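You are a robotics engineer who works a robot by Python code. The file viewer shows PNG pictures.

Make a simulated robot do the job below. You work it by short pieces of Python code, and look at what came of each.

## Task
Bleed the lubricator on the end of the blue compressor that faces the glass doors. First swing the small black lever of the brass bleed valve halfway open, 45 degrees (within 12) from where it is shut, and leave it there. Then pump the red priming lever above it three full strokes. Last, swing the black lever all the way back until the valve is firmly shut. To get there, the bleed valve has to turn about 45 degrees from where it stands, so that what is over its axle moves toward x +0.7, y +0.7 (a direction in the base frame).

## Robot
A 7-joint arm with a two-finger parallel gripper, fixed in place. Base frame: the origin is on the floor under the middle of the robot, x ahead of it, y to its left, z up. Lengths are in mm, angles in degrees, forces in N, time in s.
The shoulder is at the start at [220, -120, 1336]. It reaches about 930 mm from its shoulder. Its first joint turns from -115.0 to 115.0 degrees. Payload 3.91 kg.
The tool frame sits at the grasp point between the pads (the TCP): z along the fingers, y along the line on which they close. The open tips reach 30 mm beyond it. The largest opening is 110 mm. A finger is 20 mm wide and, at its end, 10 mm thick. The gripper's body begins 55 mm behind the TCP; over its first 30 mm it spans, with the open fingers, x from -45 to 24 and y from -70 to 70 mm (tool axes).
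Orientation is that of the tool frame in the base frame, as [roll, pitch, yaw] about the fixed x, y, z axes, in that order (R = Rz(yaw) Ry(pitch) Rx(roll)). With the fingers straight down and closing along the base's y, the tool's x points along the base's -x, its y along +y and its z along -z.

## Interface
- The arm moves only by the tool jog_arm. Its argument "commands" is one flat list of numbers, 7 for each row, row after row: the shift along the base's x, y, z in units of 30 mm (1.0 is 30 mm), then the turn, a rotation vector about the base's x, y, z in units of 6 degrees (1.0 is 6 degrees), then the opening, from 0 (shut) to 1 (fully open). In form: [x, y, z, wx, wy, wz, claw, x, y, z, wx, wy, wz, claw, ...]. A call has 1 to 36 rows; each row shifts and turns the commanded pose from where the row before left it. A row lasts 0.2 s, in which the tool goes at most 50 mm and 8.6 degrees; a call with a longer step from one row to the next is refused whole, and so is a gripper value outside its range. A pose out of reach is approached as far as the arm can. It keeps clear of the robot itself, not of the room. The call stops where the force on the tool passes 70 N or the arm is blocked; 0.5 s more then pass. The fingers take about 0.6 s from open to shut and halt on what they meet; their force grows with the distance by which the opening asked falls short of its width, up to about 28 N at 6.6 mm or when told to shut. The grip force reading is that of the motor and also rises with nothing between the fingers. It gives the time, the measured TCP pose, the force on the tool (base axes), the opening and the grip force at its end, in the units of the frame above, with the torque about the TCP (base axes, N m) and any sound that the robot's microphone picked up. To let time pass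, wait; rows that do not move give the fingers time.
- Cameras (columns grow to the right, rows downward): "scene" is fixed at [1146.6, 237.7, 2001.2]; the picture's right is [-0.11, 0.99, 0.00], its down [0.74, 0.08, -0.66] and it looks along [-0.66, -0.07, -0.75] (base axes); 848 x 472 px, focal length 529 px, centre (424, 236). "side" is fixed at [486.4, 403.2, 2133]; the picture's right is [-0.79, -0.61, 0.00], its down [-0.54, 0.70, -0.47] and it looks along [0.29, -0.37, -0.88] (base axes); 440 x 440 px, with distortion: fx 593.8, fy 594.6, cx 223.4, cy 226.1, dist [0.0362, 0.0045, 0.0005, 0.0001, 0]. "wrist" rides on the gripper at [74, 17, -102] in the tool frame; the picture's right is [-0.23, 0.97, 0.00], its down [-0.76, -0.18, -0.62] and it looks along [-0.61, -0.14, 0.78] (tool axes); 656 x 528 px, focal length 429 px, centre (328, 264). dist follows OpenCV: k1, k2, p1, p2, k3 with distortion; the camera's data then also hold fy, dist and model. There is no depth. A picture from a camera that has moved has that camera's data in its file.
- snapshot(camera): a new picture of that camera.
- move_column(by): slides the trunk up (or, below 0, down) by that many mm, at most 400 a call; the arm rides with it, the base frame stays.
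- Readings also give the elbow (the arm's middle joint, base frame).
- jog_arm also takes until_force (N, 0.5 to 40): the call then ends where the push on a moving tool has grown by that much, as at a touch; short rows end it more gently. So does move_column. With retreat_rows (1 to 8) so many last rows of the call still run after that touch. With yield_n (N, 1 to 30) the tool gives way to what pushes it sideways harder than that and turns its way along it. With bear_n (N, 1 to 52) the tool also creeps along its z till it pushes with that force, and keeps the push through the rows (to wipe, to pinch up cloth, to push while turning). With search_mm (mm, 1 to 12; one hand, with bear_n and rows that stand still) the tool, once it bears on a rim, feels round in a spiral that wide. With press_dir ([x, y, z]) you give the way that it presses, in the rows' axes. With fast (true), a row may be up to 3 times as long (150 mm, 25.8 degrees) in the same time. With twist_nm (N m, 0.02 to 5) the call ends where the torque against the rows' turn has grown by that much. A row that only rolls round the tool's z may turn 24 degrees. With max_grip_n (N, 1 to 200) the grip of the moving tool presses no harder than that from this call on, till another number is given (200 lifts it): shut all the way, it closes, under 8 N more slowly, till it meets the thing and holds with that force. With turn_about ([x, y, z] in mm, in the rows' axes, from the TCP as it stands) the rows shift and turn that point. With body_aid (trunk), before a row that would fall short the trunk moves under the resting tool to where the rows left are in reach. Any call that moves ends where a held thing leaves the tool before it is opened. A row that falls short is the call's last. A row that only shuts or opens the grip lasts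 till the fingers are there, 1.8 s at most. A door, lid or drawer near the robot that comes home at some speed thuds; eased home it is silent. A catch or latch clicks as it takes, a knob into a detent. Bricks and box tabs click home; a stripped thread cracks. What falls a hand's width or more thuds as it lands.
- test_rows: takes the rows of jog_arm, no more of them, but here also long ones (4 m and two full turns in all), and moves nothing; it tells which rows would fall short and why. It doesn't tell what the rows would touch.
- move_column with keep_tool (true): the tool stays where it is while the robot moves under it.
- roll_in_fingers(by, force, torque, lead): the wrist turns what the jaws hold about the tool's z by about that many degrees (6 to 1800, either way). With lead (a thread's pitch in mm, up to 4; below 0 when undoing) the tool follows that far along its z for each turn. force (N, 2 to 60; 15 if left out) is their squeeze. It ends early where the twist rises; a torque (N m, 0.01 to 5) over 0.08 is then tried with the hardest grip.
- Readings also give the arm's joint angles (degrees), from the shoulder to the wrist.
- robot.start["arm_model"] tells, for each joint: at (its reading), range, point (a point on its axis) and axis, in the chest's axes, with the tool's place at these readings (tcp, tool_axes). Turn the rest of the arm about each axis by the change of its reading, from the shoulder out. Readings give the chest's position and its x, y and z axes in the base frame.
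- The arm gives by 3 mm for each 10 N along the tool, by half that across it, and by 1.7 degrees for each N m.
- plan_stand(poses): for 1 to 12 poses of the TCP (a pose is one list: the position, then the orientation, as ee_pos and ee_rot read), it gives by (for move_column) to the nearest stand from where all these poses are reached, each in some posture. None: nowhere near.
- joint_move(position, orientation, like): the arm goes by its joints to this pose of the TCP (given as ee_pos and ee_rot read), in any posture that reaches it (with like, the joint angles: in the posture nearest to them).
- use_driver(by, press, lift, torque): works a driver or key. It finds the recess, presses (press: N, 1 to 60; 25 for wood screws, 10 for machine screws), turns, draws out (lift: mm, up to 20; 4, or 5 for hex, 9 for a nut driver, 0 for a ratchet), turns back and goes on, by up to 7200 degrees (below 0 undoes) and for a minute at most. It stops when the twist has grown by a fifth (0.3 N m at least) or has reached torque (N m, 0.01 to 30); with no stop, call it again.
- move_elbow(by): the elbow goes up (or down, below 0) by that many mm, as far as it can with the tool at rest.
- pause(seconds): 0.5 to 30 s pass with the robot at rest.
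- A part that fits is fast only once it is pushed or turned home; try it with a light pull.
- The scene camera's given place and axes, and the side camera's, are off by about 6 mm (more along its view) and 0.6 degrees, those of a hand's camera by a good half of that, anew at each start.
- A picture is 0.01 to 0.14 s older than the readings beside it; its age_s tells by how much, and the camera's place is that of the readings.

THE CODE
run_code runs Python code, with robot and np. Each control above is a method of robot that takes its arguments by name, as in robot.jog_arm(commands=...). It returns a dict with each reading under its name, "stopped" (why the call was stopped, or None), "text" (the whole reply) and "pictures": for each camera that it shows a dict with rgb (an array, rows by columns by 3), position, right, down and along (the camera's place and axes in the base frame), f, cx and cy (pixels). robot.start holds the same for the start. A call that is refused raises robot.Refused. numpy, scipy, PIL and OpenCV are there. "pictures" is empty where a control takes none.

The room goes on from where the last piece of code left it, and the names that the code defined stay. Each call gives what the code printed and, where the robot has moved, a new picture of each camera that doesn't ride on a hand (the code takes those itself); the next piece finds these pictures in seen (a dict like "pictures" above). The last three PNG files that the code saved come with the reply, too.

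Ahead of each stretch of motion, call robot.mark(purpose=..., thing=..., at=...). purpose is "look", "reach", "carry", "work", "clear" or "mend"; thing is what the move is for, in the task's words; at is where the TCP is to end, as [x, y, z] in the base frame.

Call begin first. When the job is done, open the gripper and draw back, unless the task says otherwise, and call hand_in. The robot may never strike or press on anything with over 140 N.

Request:
begin()

```text
The code runs in /workdir/runs/start0.
t: 0.0
ee_pos: [448.9, 182.7, 1615.9]
ee_rot: [-179.8, 0.1, 180.0]
ft_force: [-0.6, 0.5, -0.3]
ft_torque: [0.0, -0.01, 0.01]
gripper_width: 110.0
gripper_force: 0.0
joint angles: [-67.4, 1.5, -14.5, 76.5, 0.3, 101.8, 53.0]
elbow: [244.5, -81.2, 1717.6]
trunk travel left (down, up): [-911.0, 79.0]
chest position: [223.8, 4.4, 1336.2]
chest axes: [[1.0, -0.0002, -0.0036], [0.0002, 1.0, -0.0029], [0.0036, 0.0029, 1.0]]
at 0 s; pictures: scene, side
```

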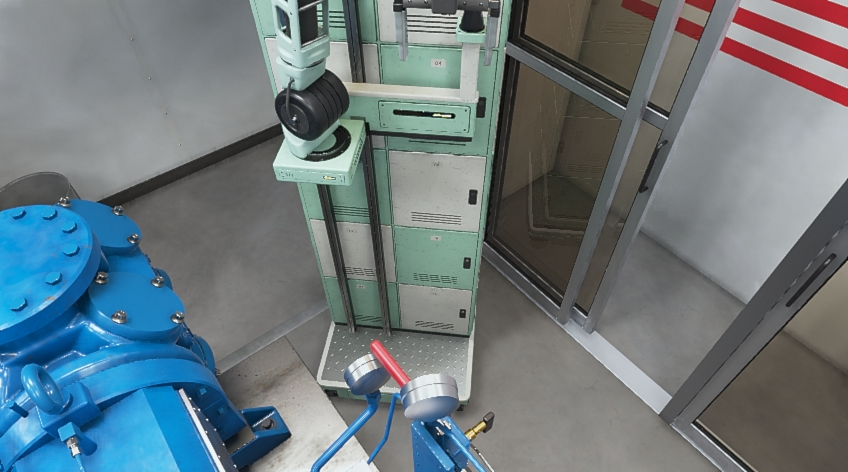

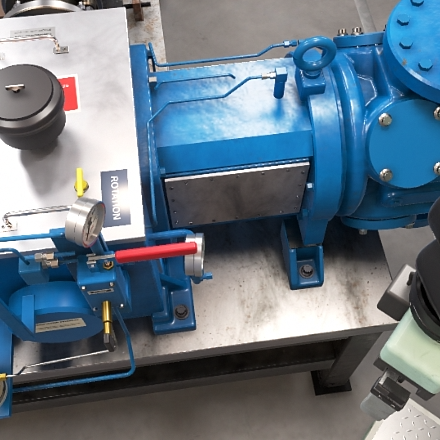

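```python
from PIL import Image
import cv2, json
print(robot.start.keys())
print(robot.start['arm_model'])
P0={}
for c in ['scene','side','wrist']:
    r=robot.snapshot(camera=c)
    p=r['pictures'][c]; P0[c]=p
    print(c,{k:v for k,v in p.items() if k!='rgb'})
def crop(p,box,s,name):
    im=Image.fromarray(p['rgb']).crop(box)
    im=im.resize((int(im.width*s),int(im.height*s)),Image.BICUBIC); im.save(name)
crop(P0['scene'],(320,320,540,472),5,'a.png')
crop(P0['side'],(0,160,230,400),4.5,'b.png')
crop(P0['wrist'],(0,0,656,528),1.5,'c.png')
```

```text
dict_keys(['stopped', 'text', 't', 'ee_pos', 'ee_rot', 'ft_force', 'ft_torque', 'gripper_width', 'gripper_force', 'joint angles', 'elbow', 'trunk travel left (down, up)', 'chest position', 'chest axes', 'pictures', 'arm_model'])
{'at': [-67.42, 1.53, -14.54, 76.54, 0.32, 101.8, 52.95], 'range': [[-112.0, 112.0], [-18.0, 155.0], [-147.0, 147.0], [2.0, 147.0], [-164.0, 164.0], [-115.0, 115.0], [-172.0, 172.0]], 'point': [[-4.4, -123.6, -100.1], [-4.8, -123.9, -0.1], [-4.0, -121.4, 114.3], [20.7, -85.3, 380.6], [79.3, -7.0, 440.7], [214.7, 172.5, 489.4], [215.2, 172.9, 419.4]], 'axis': [[0.0036, 0.0029, -1.0], [-0.9234, 0.3839, -0.0022], [0.0067, 0.0218, 0.9997], [-0.7974, 0.6033, -0.0078], [0.5883, 0.7804, 0.2119], [-0.7982, 0.6024, -0.0024], [0.0065, 0.0047, -1.0]], 'slides': [False, False, False, False, False, False, False], 'tcp': [216.0, 173.5, 284.4], 'tool_axes': [[-1.0, -0.0001, -0.0065], [-0.0001, 1.0, 0.0047], [0.0065, 0.0047, -1.0]]}
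scene {'position': array([1146.6,  237.7, 2001.2]), 'right': array([-0.1124,  0.9937,  0.    ]), 'down': array([ 0.7436,  0.0841, -0.6633]), 'along': array([-0.6591, -0.0746, -0.7484]), 'f': 529.3, 'cx': 424.0, 'cy': 236.0, 'age_s': 0.044}
side {'position': array([ 486.4,  403.2, 2133. ]), 'right': array([-0.7924, -0.61  ,  0.    ]), 'down': array([-0.5388,  0.6999, -0.4688]), 'along': array([ 0.286 , -0.3715, -0.8833]), 'f': 593.8, 'cx': 223.4, 'cy': 226.1, 'fy': 594.6, 'dist': array([0.0362, 0.0045, 0.0005, 0.0001, 0.    ]), 'model': 'radial', 'age_s': 0.028}
wrist {'position': array([ 374.4,  199.4, 1718.7]), 'right': array([ 0.229 ,  0.9734, -0.0032]), 'down': array([ 0.7616, -0.1772,  0.6233]), 'along': array([ 0.6061, -0.1452, -0.782 ]), 'f': 428.7, 'cx': 328.0, 'cy': 264.0, 'age_s': 0.032}
at 0 s; pictures: a.png, b.png, c.png
```

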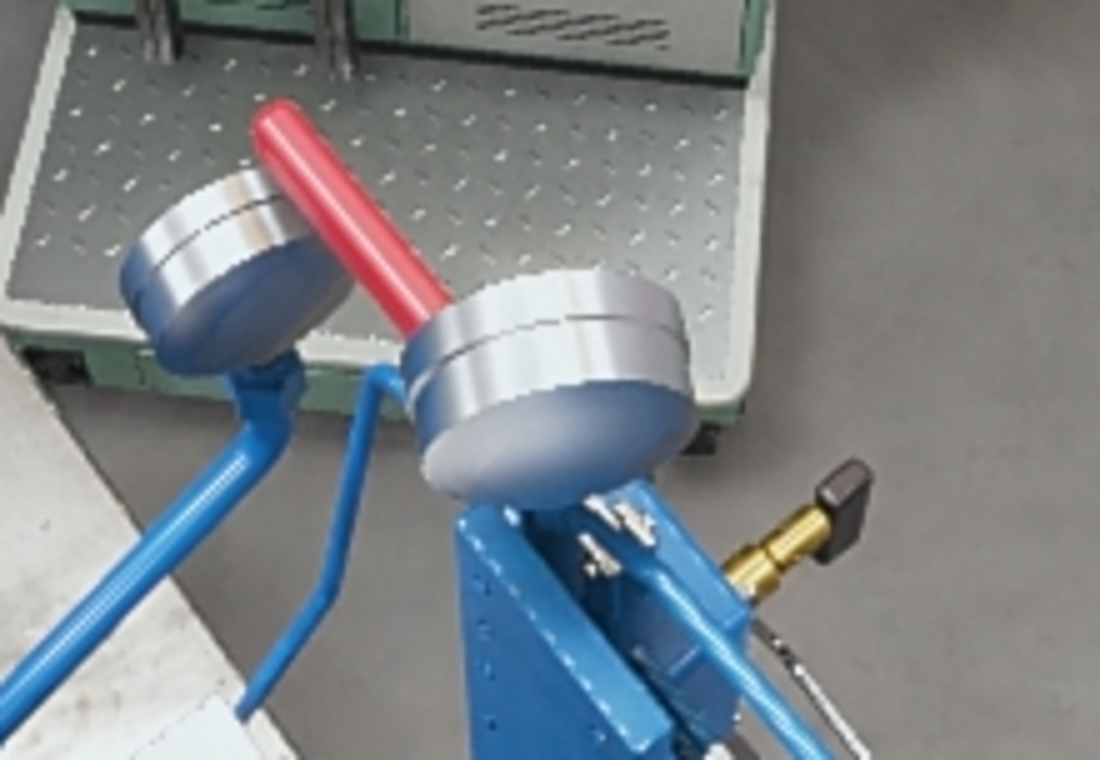

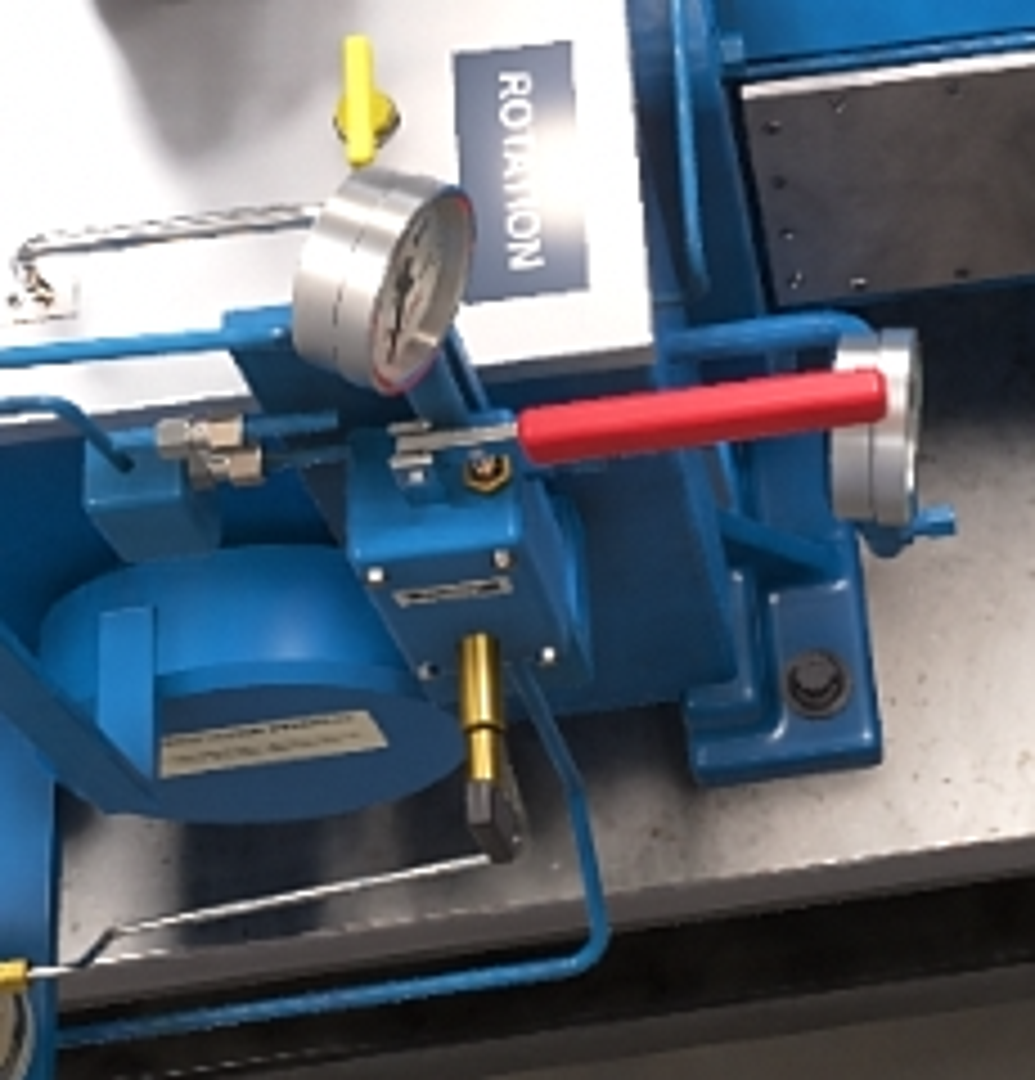

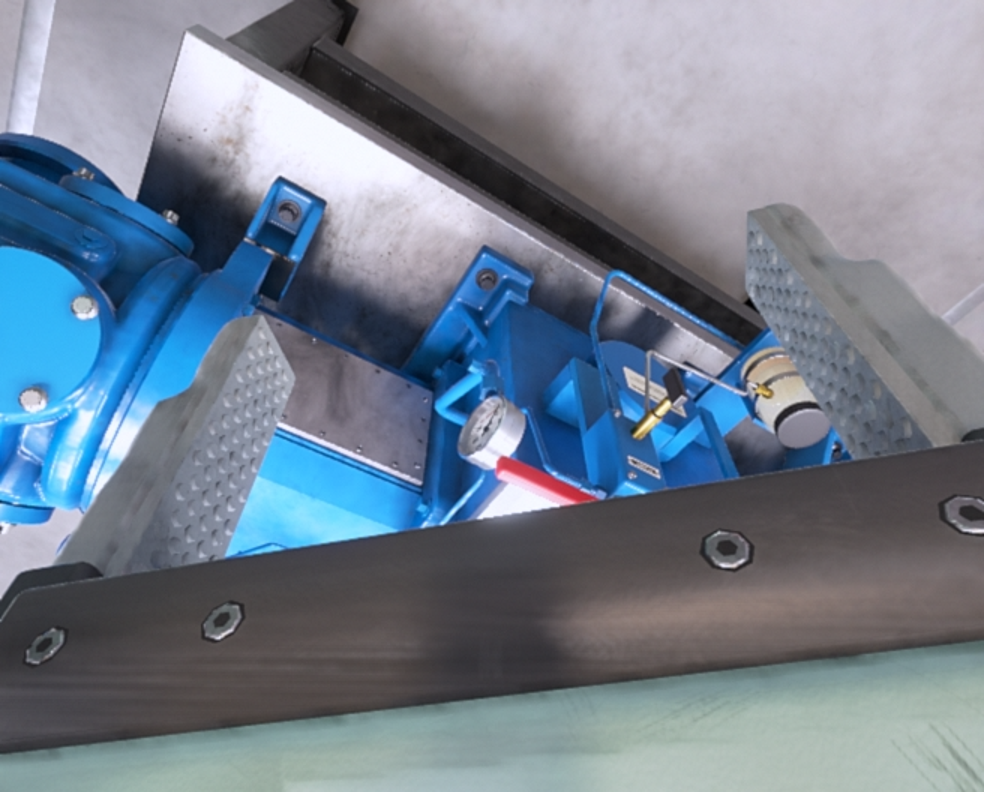

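```python
crop(P0['scene'],(450,400,510,460),16,'a.png')
crop(P0['side'],(70,240,150,360),9,'b.png')
crop(P0['wrist'],(390,225,490,335),10,'c.png')
def ray(p,u,v):
    x=(u-p['cx'])/p['f']; y=(v-p['cy'])/p.get('fy',p['f'])
    if 'dist' in p:
        K=np.array([[p['f'],0,p['cx']],[0,p['fy'],p['cy']],[0,0,1]])
        x,y=cv2.undistortPoints(np.array([[[u,v]]],float),K,np.array(p['dist']))[0,0]
    d=np.array(p['along'])+x*np.array(p['right'])+y*np.array(p['down'])
    return np.array(p['position']),d/np.linalg.norm(d)
def tri(*obs):
    A=np.zeros((3,3));b=np.zeros(3);rs=[]
    for p,u,v in obs:
        o,d=ray(p,u,v);M=np.eye(3)-np.outer(d,d);A+=M;b+=M@o;rs.append((o,M))
    X=np.linalg.solve(A,b)
    return X.round(1),[round(float(np.linalg.norm(M@(X-o))),1) for o,M in rs]
def proj(p,X):
    d=np.array(X)-p['position'];z=d@p['along'];x=d@p['right']/z;y=d@p['down']/z
    if 'dist' in p:
        k1,k2,p1,p2,k3=p['dist'];r=x*x+y*y;f=1+k1*r+k2*r*r
        x,y=x*f+2*p1*x*y+p2*(r+2*x*x),y*f+p1*(r+2*y*y)+2*p2*x*y
    return np.array([p['cx']+p['f']*x,p['cy']+p.get('fy',p['f'])*y])
sc=lambda u,v:(P0['scene'],320+u/5-.5,320+v/5-.5)
si=lambda u,v:(P0['side'],u/4.5-.5,160+v/4.5-.5)
wr=lambda u,v:(P0['wrist'],u/1.5-.5,v/1.5-.5)
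print('red tip',tri(sc(272,115),si(884,393),wr(499,468)))
print('valve collar',tri(sc(770,560),si(484,727),wr(655,417)))
print('valve lever',tri(sc(843,510),si(492,820),wr(674,386)))
print('gauge2',tri(sc(240,270),si(878,428),wr(493,432)))
print('gauge1',tri(sc(548,390),si(383,280)))
```

```text
red tip (array([ 760.8,  116.2, 1320.5]), [4.4, 0.9, 3.5])
valve collar (array([ 831.1,  269. , 1209.7]), [8.1, 2.9, 6.6])
valve lever (array([ 808.2,  291.8, 1195.9]), [7.7, 2.6, 5.2])
gauge2 (array([ 777. ,  105.2, 1253.3]), [3.5, 1.6, 2.0])
gauge1 (array([ 876.8,  211.9, 1410. ]), [1.3, 1.3])
at 0 s; pictures: a.png, b.png, c.png
```

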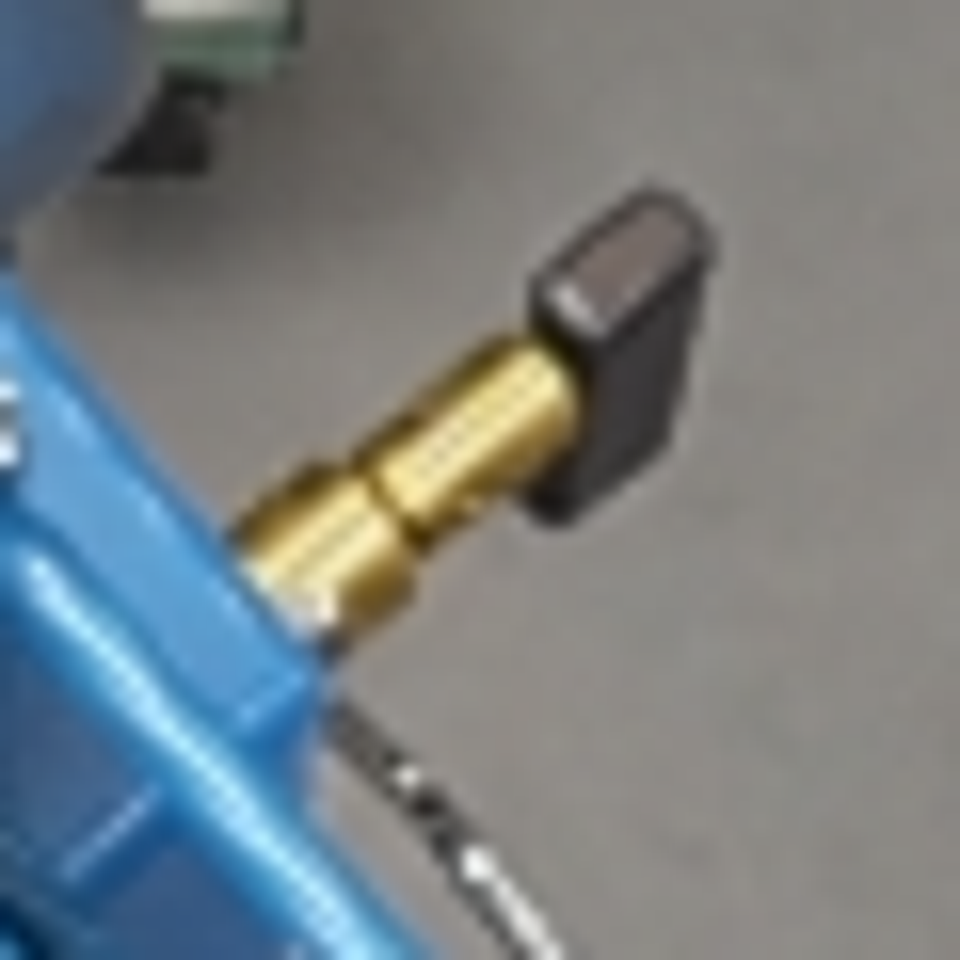

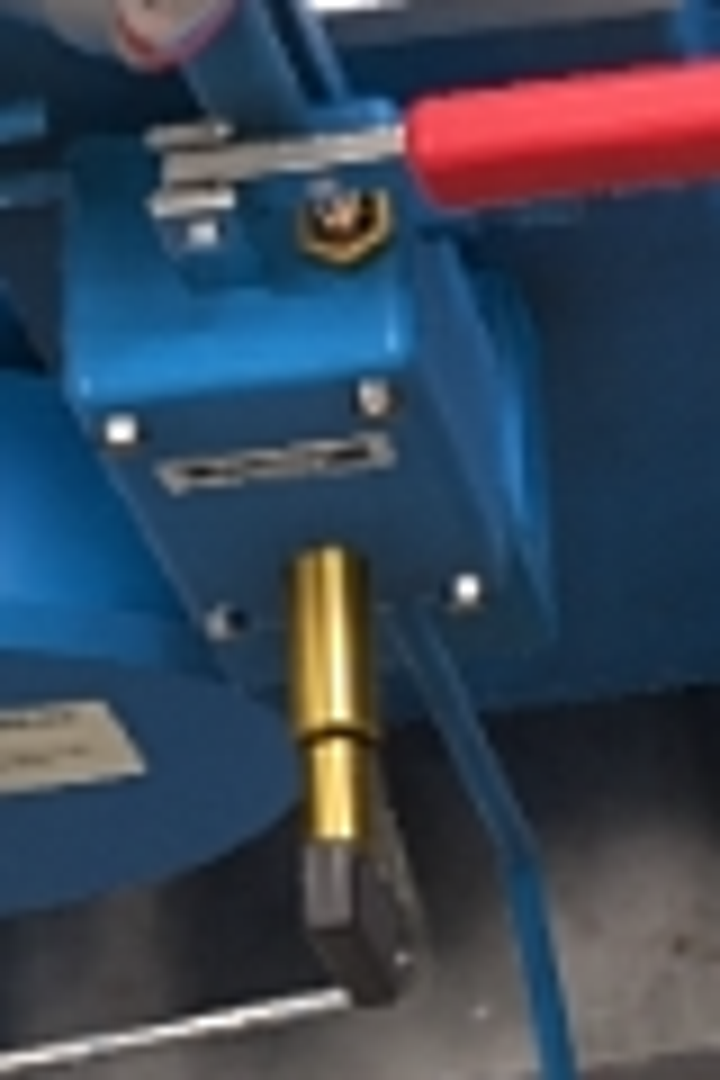

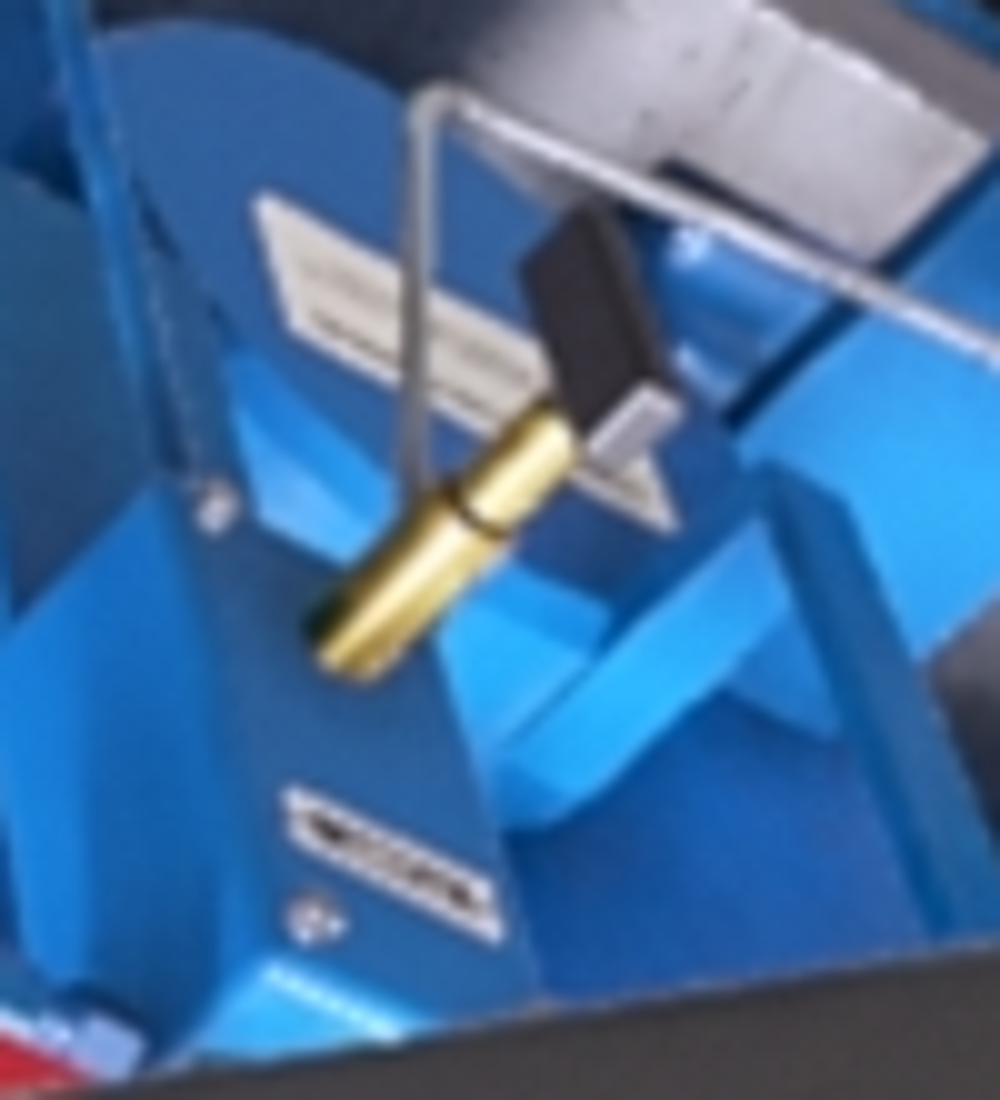

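```python
sc2=lambda u,v:(P0['scene'],450+u/16-.5,400+v/16-.5)
si2=lambda u,v:(P0['side'],70+u/9-.5,240+v/9-.5)
wr2=lambda u,v:(P0['wrist'],390+u/10-.5,225+v/10-.5)
print('lever top face',tri(sc2(620,262),si2(328,885),wr2(632,428)), tri(si2(328,885),wr2(632,428)),tri(sc2(620,262),si2(328,885)))
print('collar',tri(si2(336,738),wr2(477,513)))
print('root',tri(si2(325,562),wr2(340,645)))
print('screw upper near',tri(si2(374,398),wr2(313,922)))
print('screw lower near',tri(si2(466,588),wr2(215,505)))
print('label',tri(si2(277,463),wr2(393,866)))
print('red tip',tri(si(884,393),wr(499,468)))
print('pipe corner',tri(si(600,955),wr(613,273)))
print('bolt',tri(si(816,682),wr(487,279)))
print('bolt2',tri((P0['side'],307,270),wr(288,212)))
def onz(o,z):
    a,d=ray(*o);return (a+d*(z-a[2])/d[2]).round(1)
for z in (1315,1325):
    print('red root',onz(si(520,437),z),'tip',onz(si(884,393),z),'pivot',onz(si2(190,165),z))
print(onz(si2(120,430),1270),onz(si2(374,398),1270))
print(onz(si2(220,622),1180),onz(si2(466,588),1180))
crop(P0['side'],(0,0,440,440),2.5,'a.png')
crop(P0['scene'],(0,170,540,472),2.5,'b.png')
crop(P0['side'],(70,220,220,300),9,'c.png')
```

```text
lever top face (array([ 809. ,  291.6, 1219.2]), [6.0, 2.0, 4.6]) (array([ 808.7,  288.6, 1219.1]), [1.9, 1.9]) (array([ 808.4,  293.9, 1219.5]), [3.8, 3.8])
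collar (array([ 830.1,  266.3, 1208.1]), [2.0, 2.0])
root (array([ 855.2,  242.8, 1206.1]), [1.6, 1.6])
screw upper near (array([ 840.1,  228.1, 1278.8]), [1.7, 1.7])
screw lower near (array([ 838.3,  227.4, 1186.8]), [1.4, 1.4])
label (array([ 854.7,  242.6, 1256. ]), [2.0, 2.0])
red tip (array([ 761.5,  113.6, 1319.5]), [1.2, 1.2])
pipe corner (array([828.9, 266.7, 897.9]), [3.5, 3.5])
bolt (array([872.9,  70.7, 755. ]), [2.1, 2.1])
bolt2 (array([ 688. , -203.6,  760.8]), [0.3, 0.3])
red root [ 849.5  200.8 1315. ] tip [ 762.7  113.2 1315. ] pivot [ 877.4  224.8 1315. ]
red root [ 845.1  203.3 1325. ] tip [ 759.3  116.8 1325. ] pivot [ 872.7  227.  1325. ]
[ 873.6  259.  1270. ] [ 842.8  227.9 1270. ]
[ 872.1  260.5 1180. ] [ 840.1  227.5 1180. ]
at 0 s; pictures: a.png, b.png, c.png
```

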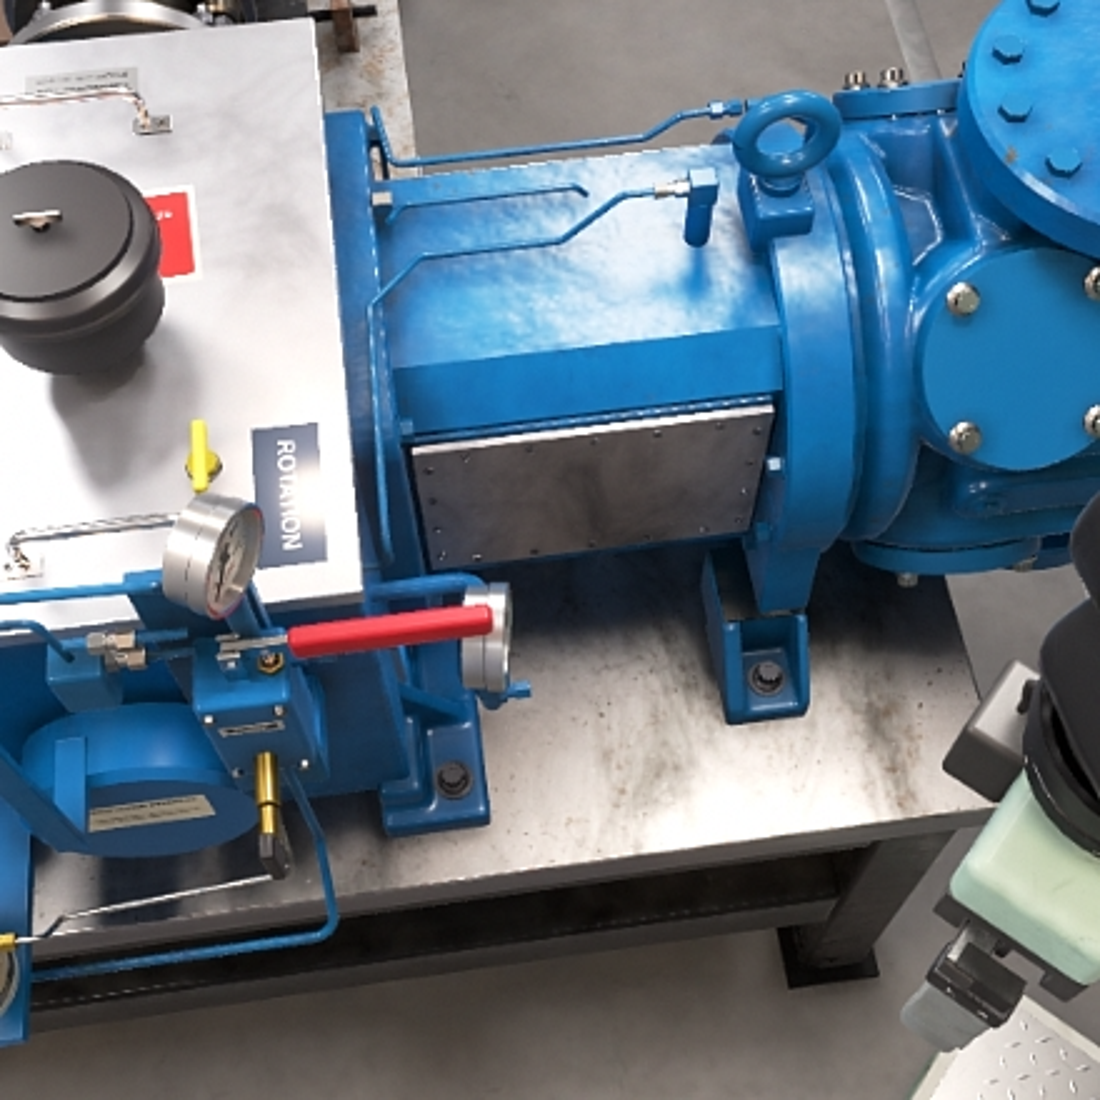

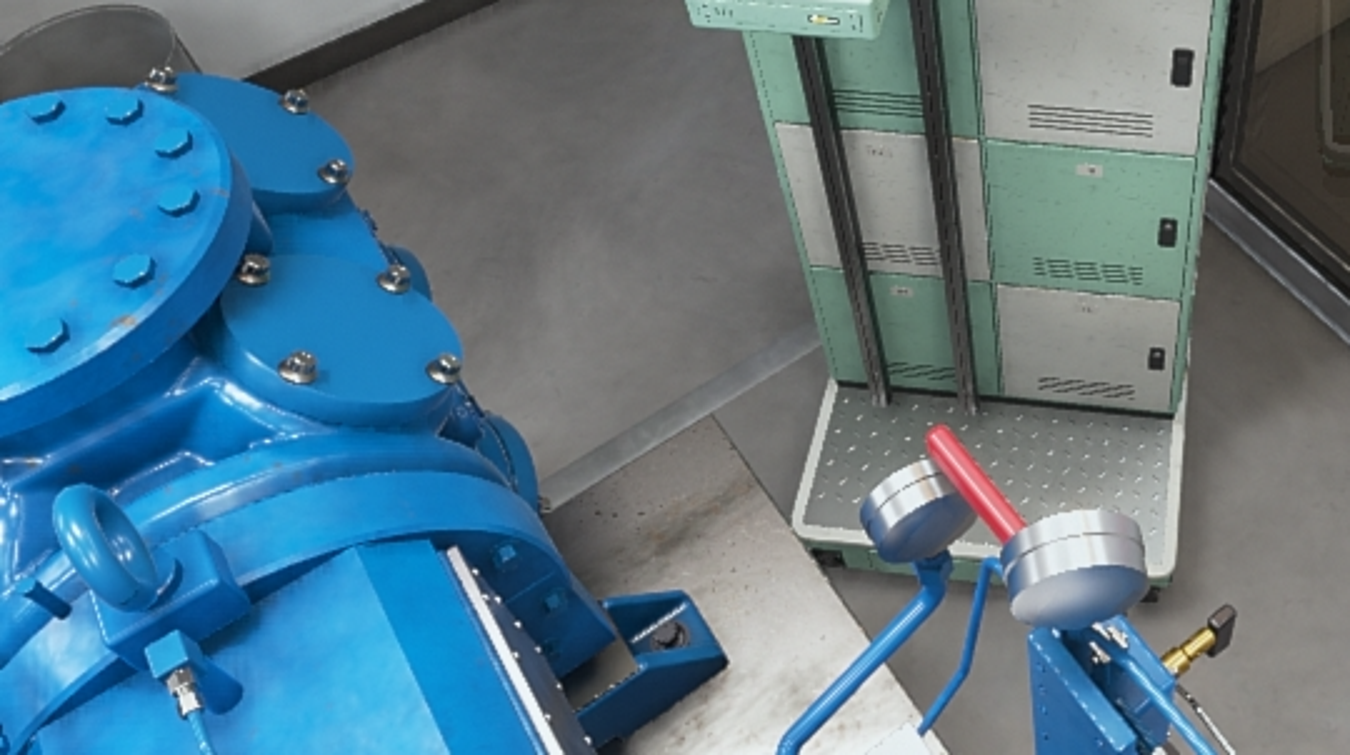

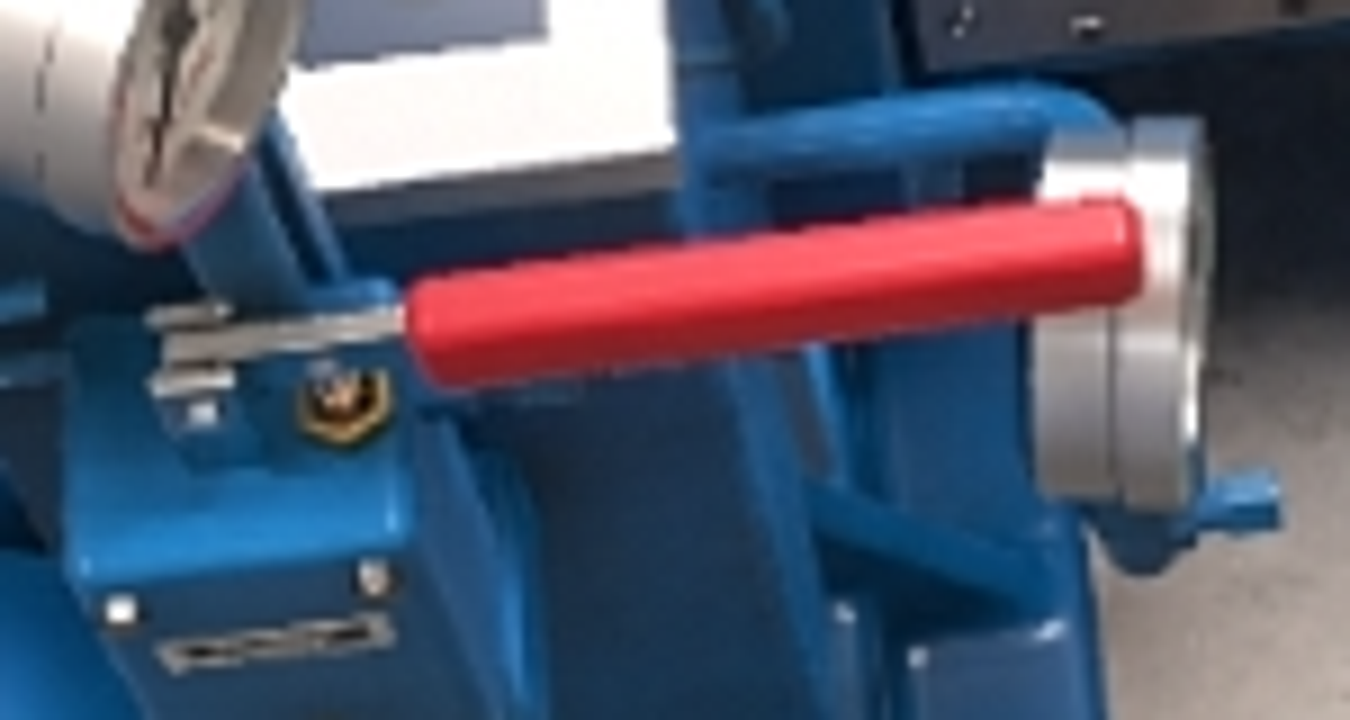

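```python
from scipy.spatial.transform import Rotation as Rot
from scipy.optimize import least_squares
T=np.array([1,1,0])/2**.5; N=np.array([-1,1,0])/2**.5; Z=np.array([0,0,1.])
B=np.array([T,N,Z]).T
def W(t,n,z): return B@np.array([t,n,z],float)
def L(p): return (B.T@np.array(p,float)).round(1)
def rv(a,deg): return Rot.from_rotvec(np.array(a)*np.radians(deg)).as_matrix()
def eul(R): return Rot.from_matrix(R).as_euler('xyz',degrees=True)
def Rof(e): return Rot.from_euler('xyz',e,degrees=True).as_matrix()
Rv0=np.array([-Z,T,-N]).T
print(np.linalg.det(Rv0))
am=robot.start['arm_model']
def fk(q,dz=0):
    R=np.eye(3);p=np.zeros(3);pts=[]
    for i in range(7):
        a=np.array(am['axis'][i]);a/=np.linalg.norm(a);c=np.array(am['point'][i])
        pts.append(R@c+p)
        Ri=rv(a,q[i]-am['at'][i]); p=p+R@(c-Ri@c); R=R@Ri
    C=np.array(robot.start['chest axes']).T; c0=np.array(robot.start['chest position'])+[0,0,dz]
    return C@(R@np.array(am['tcp'])+p)+c0, C@R@np.array(am['tool_axes']).T,[C@x+c0 for x in pts]
print(fk(am['at'])[:2])
lo,hi=np.array(am['range']).T
def ik(p,R,q0,dz=0):
    def f(q):
        a,b,_=fk(q,dz); return np.r_[a-p,300*Rot.from_matrix(b@R.T).as_rotvec(),0.003*(q-np.array(q0))]
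    s=least_squares(f,np.clip(q0,lo+.1,hi-.1),bounds=(lo,hi)); return s.x.round(1),round(np.linalg.norm(s.fun[:6]),1)
for tilt in (0,20,40,60,90):
    R=rv(T,tilt)@Rv0
    ax=W(776,-368,1207)
    p=W(776,-368,1192)-R[:,2]*18
    poses=[]
    for a in (0,45):
        Ra=rv(N,a); poses.append(list(ax+Ra@(p-ax))+list(eul(Ra@R)))
    print(tilt,L(R[:,2]),robot.plan_stand(poses=poses)['text'])
    for dz in (0,-60,-120,-180):
        print('  ',dz,[ik(np.array(x[:3]),Rof(x[3:]),am['at'],dz) for x in poses])
```

```text
0.9999999999999999
(array([ 440.85854,  178.68156, 1619.31925]), array([[-1.00002342e+00,  1.16920000e-04,  2.90094000e-03],
       [ 8.11500000e-05,  1.00001365e+00,  1.79870000e-03],
       [-2.89971000e-03,  1.80036000e-03, -1.00003703e+00]]))
solution.py:74: UserWarning: Gimbal lock detected. Setting third angle to zero since it is not possible to uniquely determine all angles.
0 [ 0. -1.  0.] by: None
   0 [(array([-56.5,  97.3, -42. ,  12.1, -45.4,  92.8, 106.2]), np.float64(2.0)), (array([-62.6,  91.2, -43.7,  30. , -43.3,  86. ,  67.3]), np.float64(0.0))]
   -60 [(array([-62.6,  88. , -48.5,  28.2, -39.9,  86.1, 106.4]), np.float64(0.0)), (array([-64.7,  83.4, -42.6,  37.8, -46.4,  83.8,  66. ]), np.float64(0.0))]
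   -120 [(array([-64.1,  81.6, -48.4,  32.8, -41.7,  84.6, 103.5]), np.float64(0.0)), (array([-65.5,  77.3, -42.4,  40.7, -48.5,  83.4,  62.8]), np.float64(0.0))]
   -180 [(array([-64. ,  76.9, -48.8,  32.3, -42.9,  85. ,  98.8]), np.float64(0.0)), (array([-65.5,  72.6, -42.9,  40.1, -49.7,  83.9,  57.9]), np.float64(0.0))]
20 [-0.  -0.9 -0.3] by: None
   0 [(array([-61.4,  84.3, -41.4,  31.7, -28.5,  79.4, 105.3]), np.float64(0.0)), (array([-53.6,  91.2, -22.7,  12.1, -48.9, 101.2,  60. ]), np.float64(28.6))]
   -60 [(array([-62.2,  78.4, -41.5,  34.5, -29.7,  80. , 101.9]), np.float64(0.0)), (array([-53.8,  86.8, -24.6,  12.1, -48.5, 102.9,  55.5]), np.float64(25.0))]
   -120 [(array([-61.8,  74. , -41.5,  32.9, -30.7,  82.5,  97.2]), np.float64(0.0)), (array([-53.9,  82.3, -26.2,  12.1, -48.6, 104. ,  50.8]), np.float64(25.3))]
   -180 [(array([-59.6,  71.9, -41.7,  25.6, -30.8,  87.5,  90.7]), np.float64(0.0)), (array([-54. ,  77.7, -26.7,  12.1, -49.9, 104.8,  46.2]), np.float64(29.6))]
40 [ 0.  -0.8 -0.6] by: None
   0 [(array([-58.2,  75.6, -34.5,  37.1, -17.4,  73.7,  98. ]), np.float64(0.0)), (array([-49.1,  86.7,  -4.3,  12.1, -51. , 108.5,  62.4]), np.float64(63.3))]
   -60 [(array([-57.7,  71.3, -34.2,  35.3, -18.2,  77.9,  94.3]), np.float64(0.0)), (array([-49.3,  82.4,  -6.2,  12.1, -50.9, 110.9,  58.3]), np.float64(63.1))]
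   -120 [(array([-55.9,  69.2, -33.8,  28.3, -18.7,  84.5,  89.6]), np.float64(0.0)), (array([-49.4,  78.1,  -6.6,  12.1, -52.7, 113. ,  54.1]), np.float64(66.8))]
   -180 [(array([-50.3,  70.4, -18. ,  12.1, -33.3,  95.9,  84.7]), np.float64(4.3)), (array([-49.5,  73.9,  -5.8,  12.1, -55.8, 114.7,  49.9]), np.float64(74.2))]
60 [ 0.  -0.5 -0.9] by: None
   0 [(array([-51.2,  70.5, -26.6,  36.7,  -5.2,  73.4,  88.6]), np.float64(0.0)), (array([-46. ,  83.8, -14.4,  12.1, -24.2, 113.1,  65.5]), np.float64(93.5))]
   -60 [(array([-50. ,  68. , -26. ,  31.1,  -6. ,  80.5,  86.1]), np.float64(0.0)), (array([-48.8,  80.5, -41.7,  13. ,  -0.8, 115. ,  59.1]), np.float64(96.1))]
   -120 [(array([-45.2,  71.1, -15.7,  12.1, -15.1,  94.6,  83.7]), np.float64(1.4)), (array([-50.4,  75.5, -45.5,  16.5,  -0.2, 115. ,  55.3]), np.float64(103.0))]
   -180 [(array([-44.1,  66.3,  -3.9,  12.1, -26.9,  97.6,  82.6]), np.float64(14.9)), (array([-5.20e+01,  7.10e+01, -4.93e+01,  1.91e+01, -1.00e-01,  1.15e+02,
        5.13e+01]), np.float64(114.2))]
90 [-0. -0. -1.] by: None
   0 [(array([-36.8,  73.8, -11.9,  21.6,  11.4,  85.1,  77.4]), np.float64(0.0)), (array([-3.79e+01,  7.90e+01, -8.70e+00,  1.75e+01, -1.00e-01,  1.15e+02,
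        7.77e+01]), np.float64(124.2))]
   -60 [(array([-34.8,  73.3,  -1.5,  12.1,   1.5,  94. ,  79.5]), np.float64(5.4)), (array([-3.85e+01,  7.28e+01, -9.70e+00,  2.21e+01, -1.00e-01,  1.15e+02,
        7.68e+01]), np.float64(131.5))]
   -120 [(array([-34.7,  68.7,  -0.3,  12.1,   0.2,  97.4,  79.6]), np.float64(16.9)), (array([-39.1,  67. , -10.9,  26. ,  -0. , 115. ,  75.7]), np.float64(143.6))]
   -180 [(array([-35.2,  64.2,  -5.5,  12.1,   5.1, 100.4,  79.1]), np.float64(32.2)), (array([-39.9,  61.5, -12.4,  29.1,  -0. , 115. ,  74.5]), np.float64(160.0))]
at 0 s; pictures: scene, side
```

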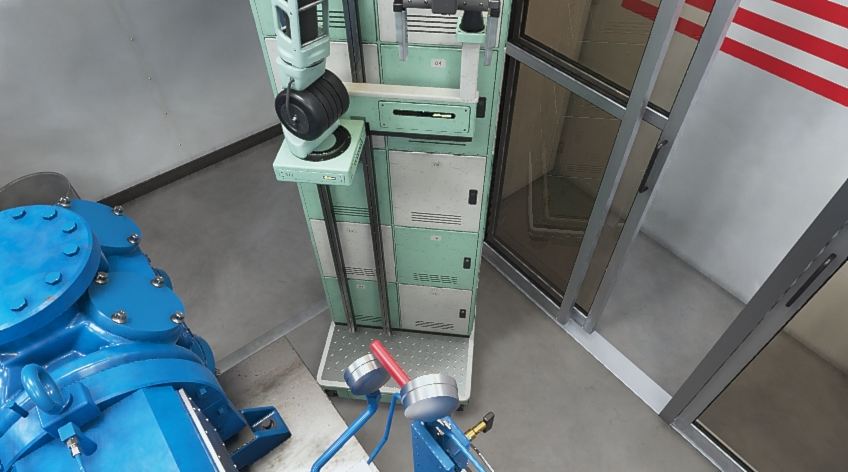

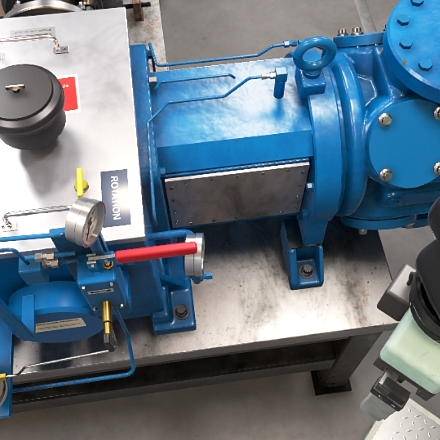

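```python
import warnings; warnings.filterwarnings('ignore')
p0=np.array(robot.start['ee_pos']);R0=Rof(robot.start['ee_rot'])
def row(pa,Ra,pb,Rb,g):
    return list((pb-pa)/30)+list(np.degrees(Rot.from_matrix(Rb@Ra.T).as_rotvec())/6)+[g]
for yaw in (0,5,10,15,20,30):
    R=rv(Z,yaw)@Rv0
    ax=W(776,-368,1207)
    p=W(776,-368,1192)-R[:,2]*18
    poses=[]
    for a in (0,45):
        Ra=rv(N,a); poses.append(list(ax+Ra@(p-ax))+list(eul(Ra@R)))
    print(yaw,L(R[:,2]*100),robot.plan_stand(poses=poses)['text'],robot.plan_stand(poses=poses[:1])['text'])
    print('   ',robot.test_rows(commands=row(p0,R0,p+60*N,R,.4)+row(p+60*N,R,p,R,.4))['text'])
```

```text
0 [   0. -100.    0.] by: None by: None
    would fall short: row 1 (row 1: the arm is stretched; short by 8.0 mm and 1.0 degrees; another posture of the arm reaches the last pose; with body_aid the robot looks for a place from which the rows are in reach)
5 [  8.7 -99.6   0. ] by: None by: None
    every row is in reach
10 [ 17.4 -98.5   0. ] by: -100.0 by: -100.0
    every row is in reach
15 [ 25.9 -96.6   0. ] by: -100.0 by: -100.0
    every row is in reach
20 [ 34.2 -94.    0. ] by: -100.0 by: -100.0
    every row is in reach
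30 [ 50.  -86.6   0. ] by: -100.0 by: -100.0
    every row is in reach
at 0 s; pictures: scene, side
```

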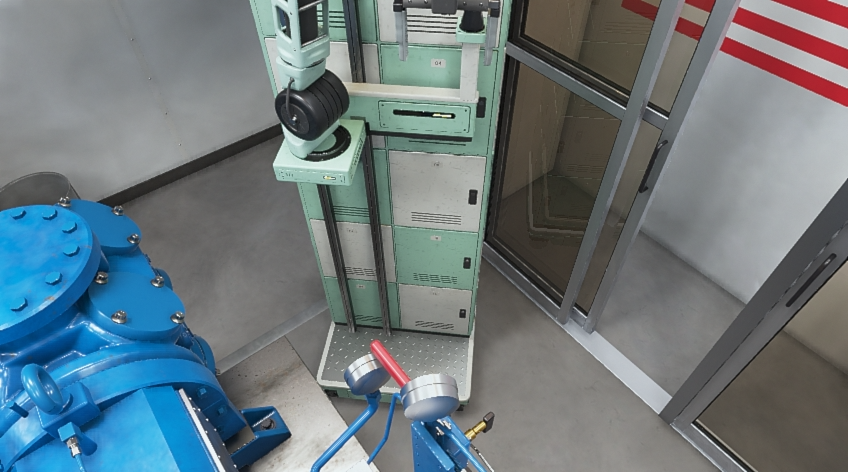

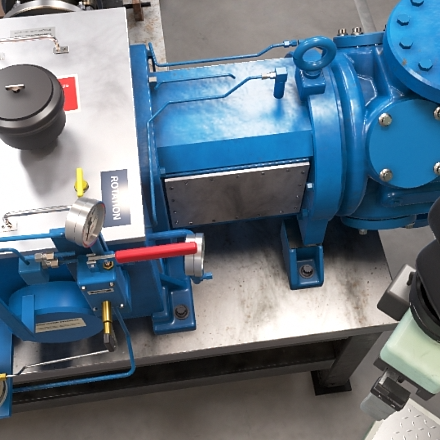

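```python
S={}
def upd(r):
    S['r']=r;S['p']=np.array(r['ee_pos']);S['R']=Rof(r['ee_rot']);return r
def show(r):
    print('t',r['t'],'tnz',L(r['ee_pos']),'F',L(r['ft_force']),'M',(B.T@np.array(r['ft_torque'])).round(2),'w',r['gripper_width'],'gf',r['gripper_force'],'stop',r['stopped'])
def rows_of(poses,gs):
    c=[]
    for (pa,Ra),(pb,Rb),g in zip(poses[:-1],poses[1:],gs): c+=row(pa,Ra,pb,Rb,float(g))
    return [float(x) for x in c]
def bez(ctrl,s):
    P=[np.array(c,float) for c in ctrl]
    while len(P)>1: P=[(1-s)*a+s*b for a,b in zip(P[:-1],P[1:])]
    return P[0]
def slerp(Ra,Rb,s): return Rot.from_rotvec(s*Rot.from_matrix(Rb@Ra.T).as_rotvec()).as_matrix()@Ra
def ease(n):
    u=np.linspace(0,1,n+1); return 0.35*u+0.65*(3*u*u-2*u**3)
def path(ctrl,Ra,Rb,n): return [(bez(ctrl,s),slerp(Ra,Rb,s)) for s in ease(n)]
def wsnap():
    return robot.snapshot(camera='wrist')['pictures']['wrist']
robot.mark(purpose='reach',thing='small black lever of the brass bleed valve',at=[float(x) for x in W(776,-347,1192).round()])
r=upd(robot.move_column(by=-100));print(r['text'])
A=W(740,-245,1232);RA=rv(Z,5)@Rv0
ps=path([S['p'],A],S['R'],RA,18)
c=rows_of(ps,np.linspace(1,0.4,19)[1:])
tr=robot.test_rows(commands=c)['text'];print(tr)
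if 'every row' in tr:
    r=upd(robot.jog_arm(commands=c));print(r['text']);show(r)
    PA=wsnap();crop(PA,(0,0,656,528),2,'a.png')
```

```text
t: 1.8
ee_pos: [447.3, 182.8, 1519.0]
ee_rot: [-179.8, 0.0, 180.0]
ft_force: [0.2, 0.1, -0.3]
ft_torque: [0.01, 0.04, 0.0]
gripper_width: 110.0
gripper_force: 0.0
joint angles: [-66.2, 1.7, -13.4, 76.4, 0.3, 101.9, 52.9]
elbow: [248.6, -79.0, 1617.1]
trunk travel left (down, up): [-811.0, 179.0]
chest position: [224.2, 2.9, 1236.4]
chest axes: [[1.0, 0.0, -0.0036], [0.0, 1.0, -0.0029], [0.0036, 0.0029, 1.0]]
every row is in reach
t: 6.5
ee_pos: [695.7, 346.5, 1229.8]
ee_rot: [85.0, 89.8, 45.1]
ft_force: [-0.1, -0.4, -0.2]
ft_torque: [0.0, -0.02, 0.03]
gripper_width: 44.1
gripper_force: 0.1
joint angles: [-74.0, 66.9, -27.7, 55.6, -62.1, 88.7, 117.2]
elbow: [336.9, 223.5, 1357.1]
joints allow a turn about the tool's z of: [60.0, -290.0]
trunk travel left (down, up): [-811.0, 179.0]
chest position: [223.6, 3.7, 1235.8]
chest axes: [[1.0, 0.0, -0.0037], [0.0, 1.0, -0.0035], [0.0037, 0.0035, 1.0]]
t 6.5 tnz [ 736.9 -246.9 1229.8] F [-0.4 -0.2 -0.2] M [-0.01 -0.01  0.03] w 44.1 gf 0.1 stop None
at 7 s; pictures: scene, side, a.png
```

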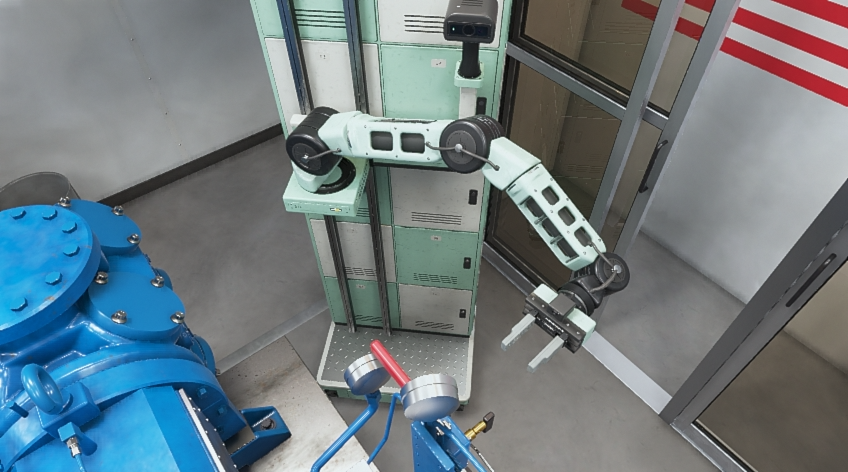

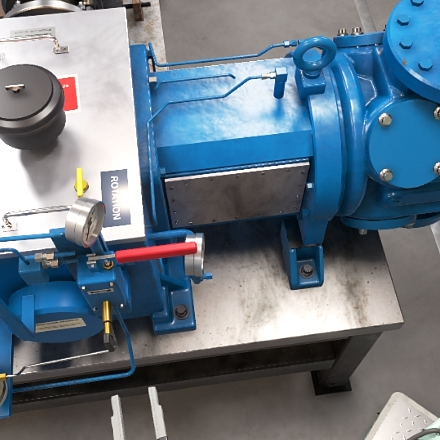

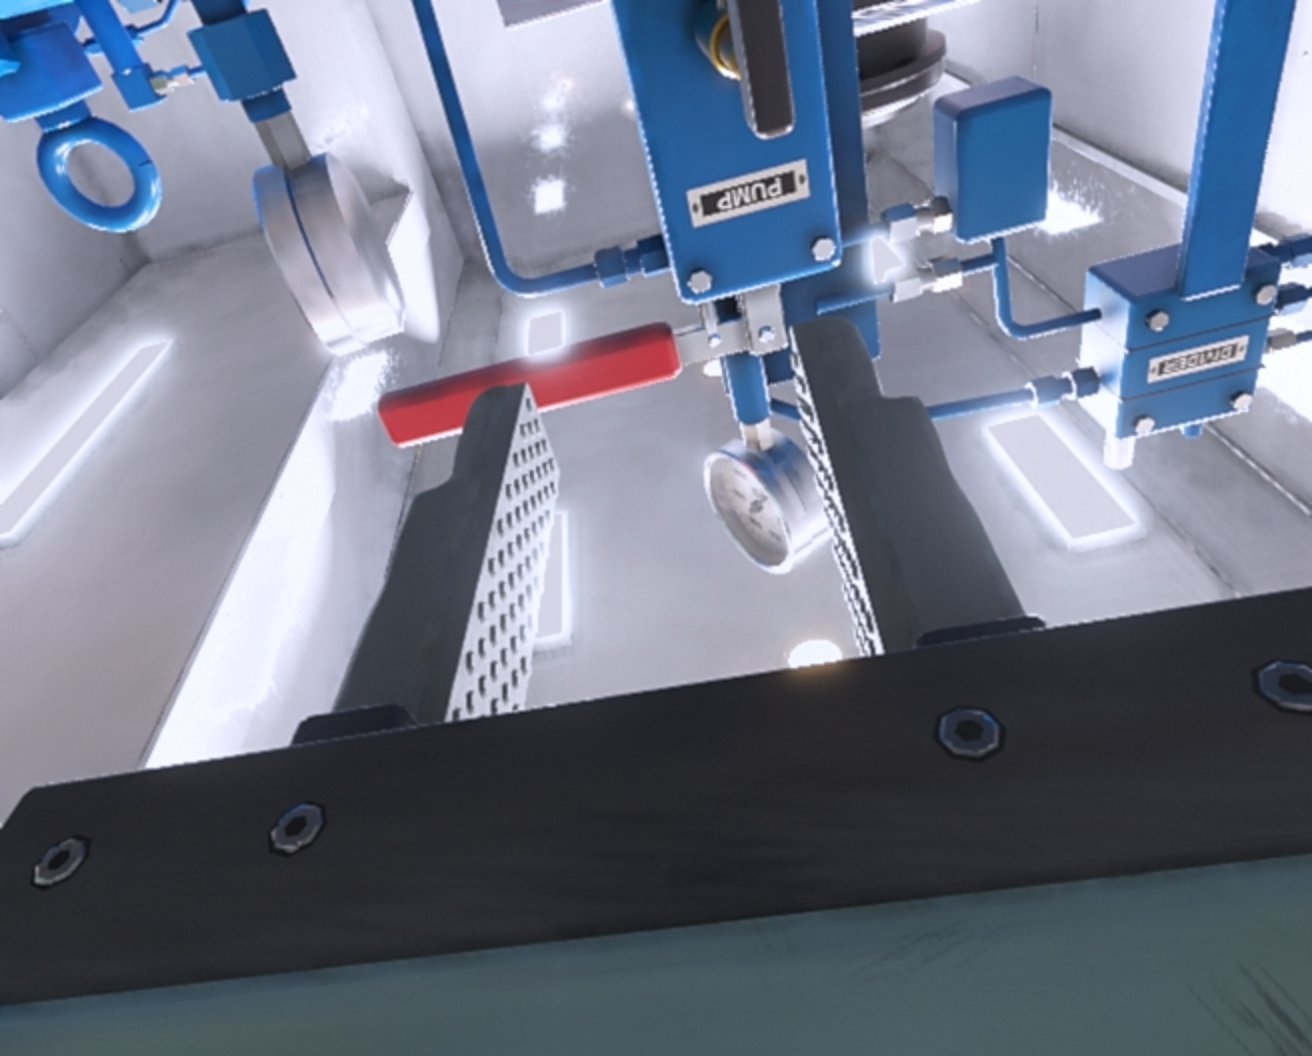

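```python
SA={k:seen[k] for k in seen}; pA=S['p'].copy();RAm=S['R'].copy()
crop(PA,(320,120,440,220),10,'a.png')
crop(PA,(320,0,440,100),10,'b.png')
wa=lambda u,v:(PA,u/2-.5,v/2-.5)
def tl(*o):
    X,e=tri(*o);return L(X),e
print('screw up near',tl(wa(699,281),wr2(313,922)),tl(wa(699,281),si2(374,398)))
print('screw up far',tl(wa(824,248),si2(120,430)))
print('label',tl(wa(748,193),wr2(393,866)),tl(wa(748,193),si2(277,463)))
print('pivot pin',tl(wa(766,334),si2(203,232)))
print('red tip',tl(wa(388,422),wr(499,468)),tl(wa(388,422),si(884,393)))
print('gauge2',tl(wa(330,255),wr(493,432)),tl(wa(330,255),si(878,428)))
def onn(o,n):
    a,d=ray(*o);return L(a+d*(n-a@N)/(d@N))
for nm,uv in dict(pin=(766,334),pl=(715,341),r0=(675,326),r1=(680,372),t0=(380,402),t1=(399,444)).items(): print(nm,onn(wa(*uv),-453))
print('lever top',onn(wa(773,135),-360),onn(wa(754,120),-360),onn(wa(792,120),-360),onn(wa(738,2),-360),onn(wa(780,2),-360))
im=SA['scene']['rgb'].copy();s=8
im=cv2.resize(im[290:400,480:600],None,fx=s,fy=s,interpolation=cv2.INTER_CUBIC)
im2=cv2.resize(SA['side']['rgb'][330:440,80:200],None,fx=s,fy=s,interpolation=cv2.INTER_CUBIC)
for y in (-32,-22,22,32):
  for x in (-10,10):
    X=pA+RAm@np.array([x,y,30])
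    u=(proj(SA['scene'],X)-[480,290]+.5)*s;cv2.circle(im,(int(u[0]),int(u[1])),3,(255,0,0),-1)
    u=(proj(SA['side'],X)-[80,330]+.5)*s;cv2.circle(im2,(int(u[0]),int(u[1])),3,(255,0,0),-1)
    print(x,y,(proj(PA,X)+.5)*2)
Image.fromarray(np.hstack([im,im2])).save('c.png')
```

```text
screw up near (array([ 757.9, -436.5, 1276.1]), [0.6, 0.6]) (array([ 757.4, -432.7, 1274.8]), [1.0, 1.0])
screw up far (array([ 801.4, -432.3, 1274.5]), [1.5, 1.5])
label (array([ 780.4, -438.3, 1251.2]), [0.6, 0.6]) (array([ 778.9, -433.3, 1249.8]), [1.4, 1.4])
pivot pin (array([ 779.4, -451. , 1310.3]), [1.0, 1.0])
red tip (array([ 621.1, -464.4, 1313.4]), [0.6, 0.6]) (array([ 620.4, -461.3, 1311.6]), [1.2, 1.2])
gauge2 (array([ 624.5, -481. , 1247.2]), [1.1, 1.1]) (array([ 623.1, -479.4, 1246.2]), [0.9, 0.9])
pin [ 780.6 -453.  1311.5]
pl [ 760.5 -453.  1308.9]
r0 [ 746.6 -453.  1298.5]
r1 [ 744.2 -453.  1318.3]
t0 [ 625.7 -453.  1298.2]
t1 [ 625.  -453.  1318.3]
lever top [ 779.6 -360.  1214.3] [ 775.7 -360.  1209.8] [ 784.6 -360.  1212.1] [ 776.2 -360.  1185.3] [ 785.2 -360.  1187.5]
-10 -32 [503.77061981 478.69893914]
10 -32 [465.53535111 387.70428873]
-10 -22 [554.30461837 468.78536438]
10 -22 [519.82873415 376.12438027]
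-10 22 [787.54106718 423.02989207]
10 22 [771.41128059 322.46585515]
-10 32 [843.16853276 412.11709961]
10 32 [831.65702812 309.61640274]
at 7 s; pictures: a.png, b.png, c.png
```

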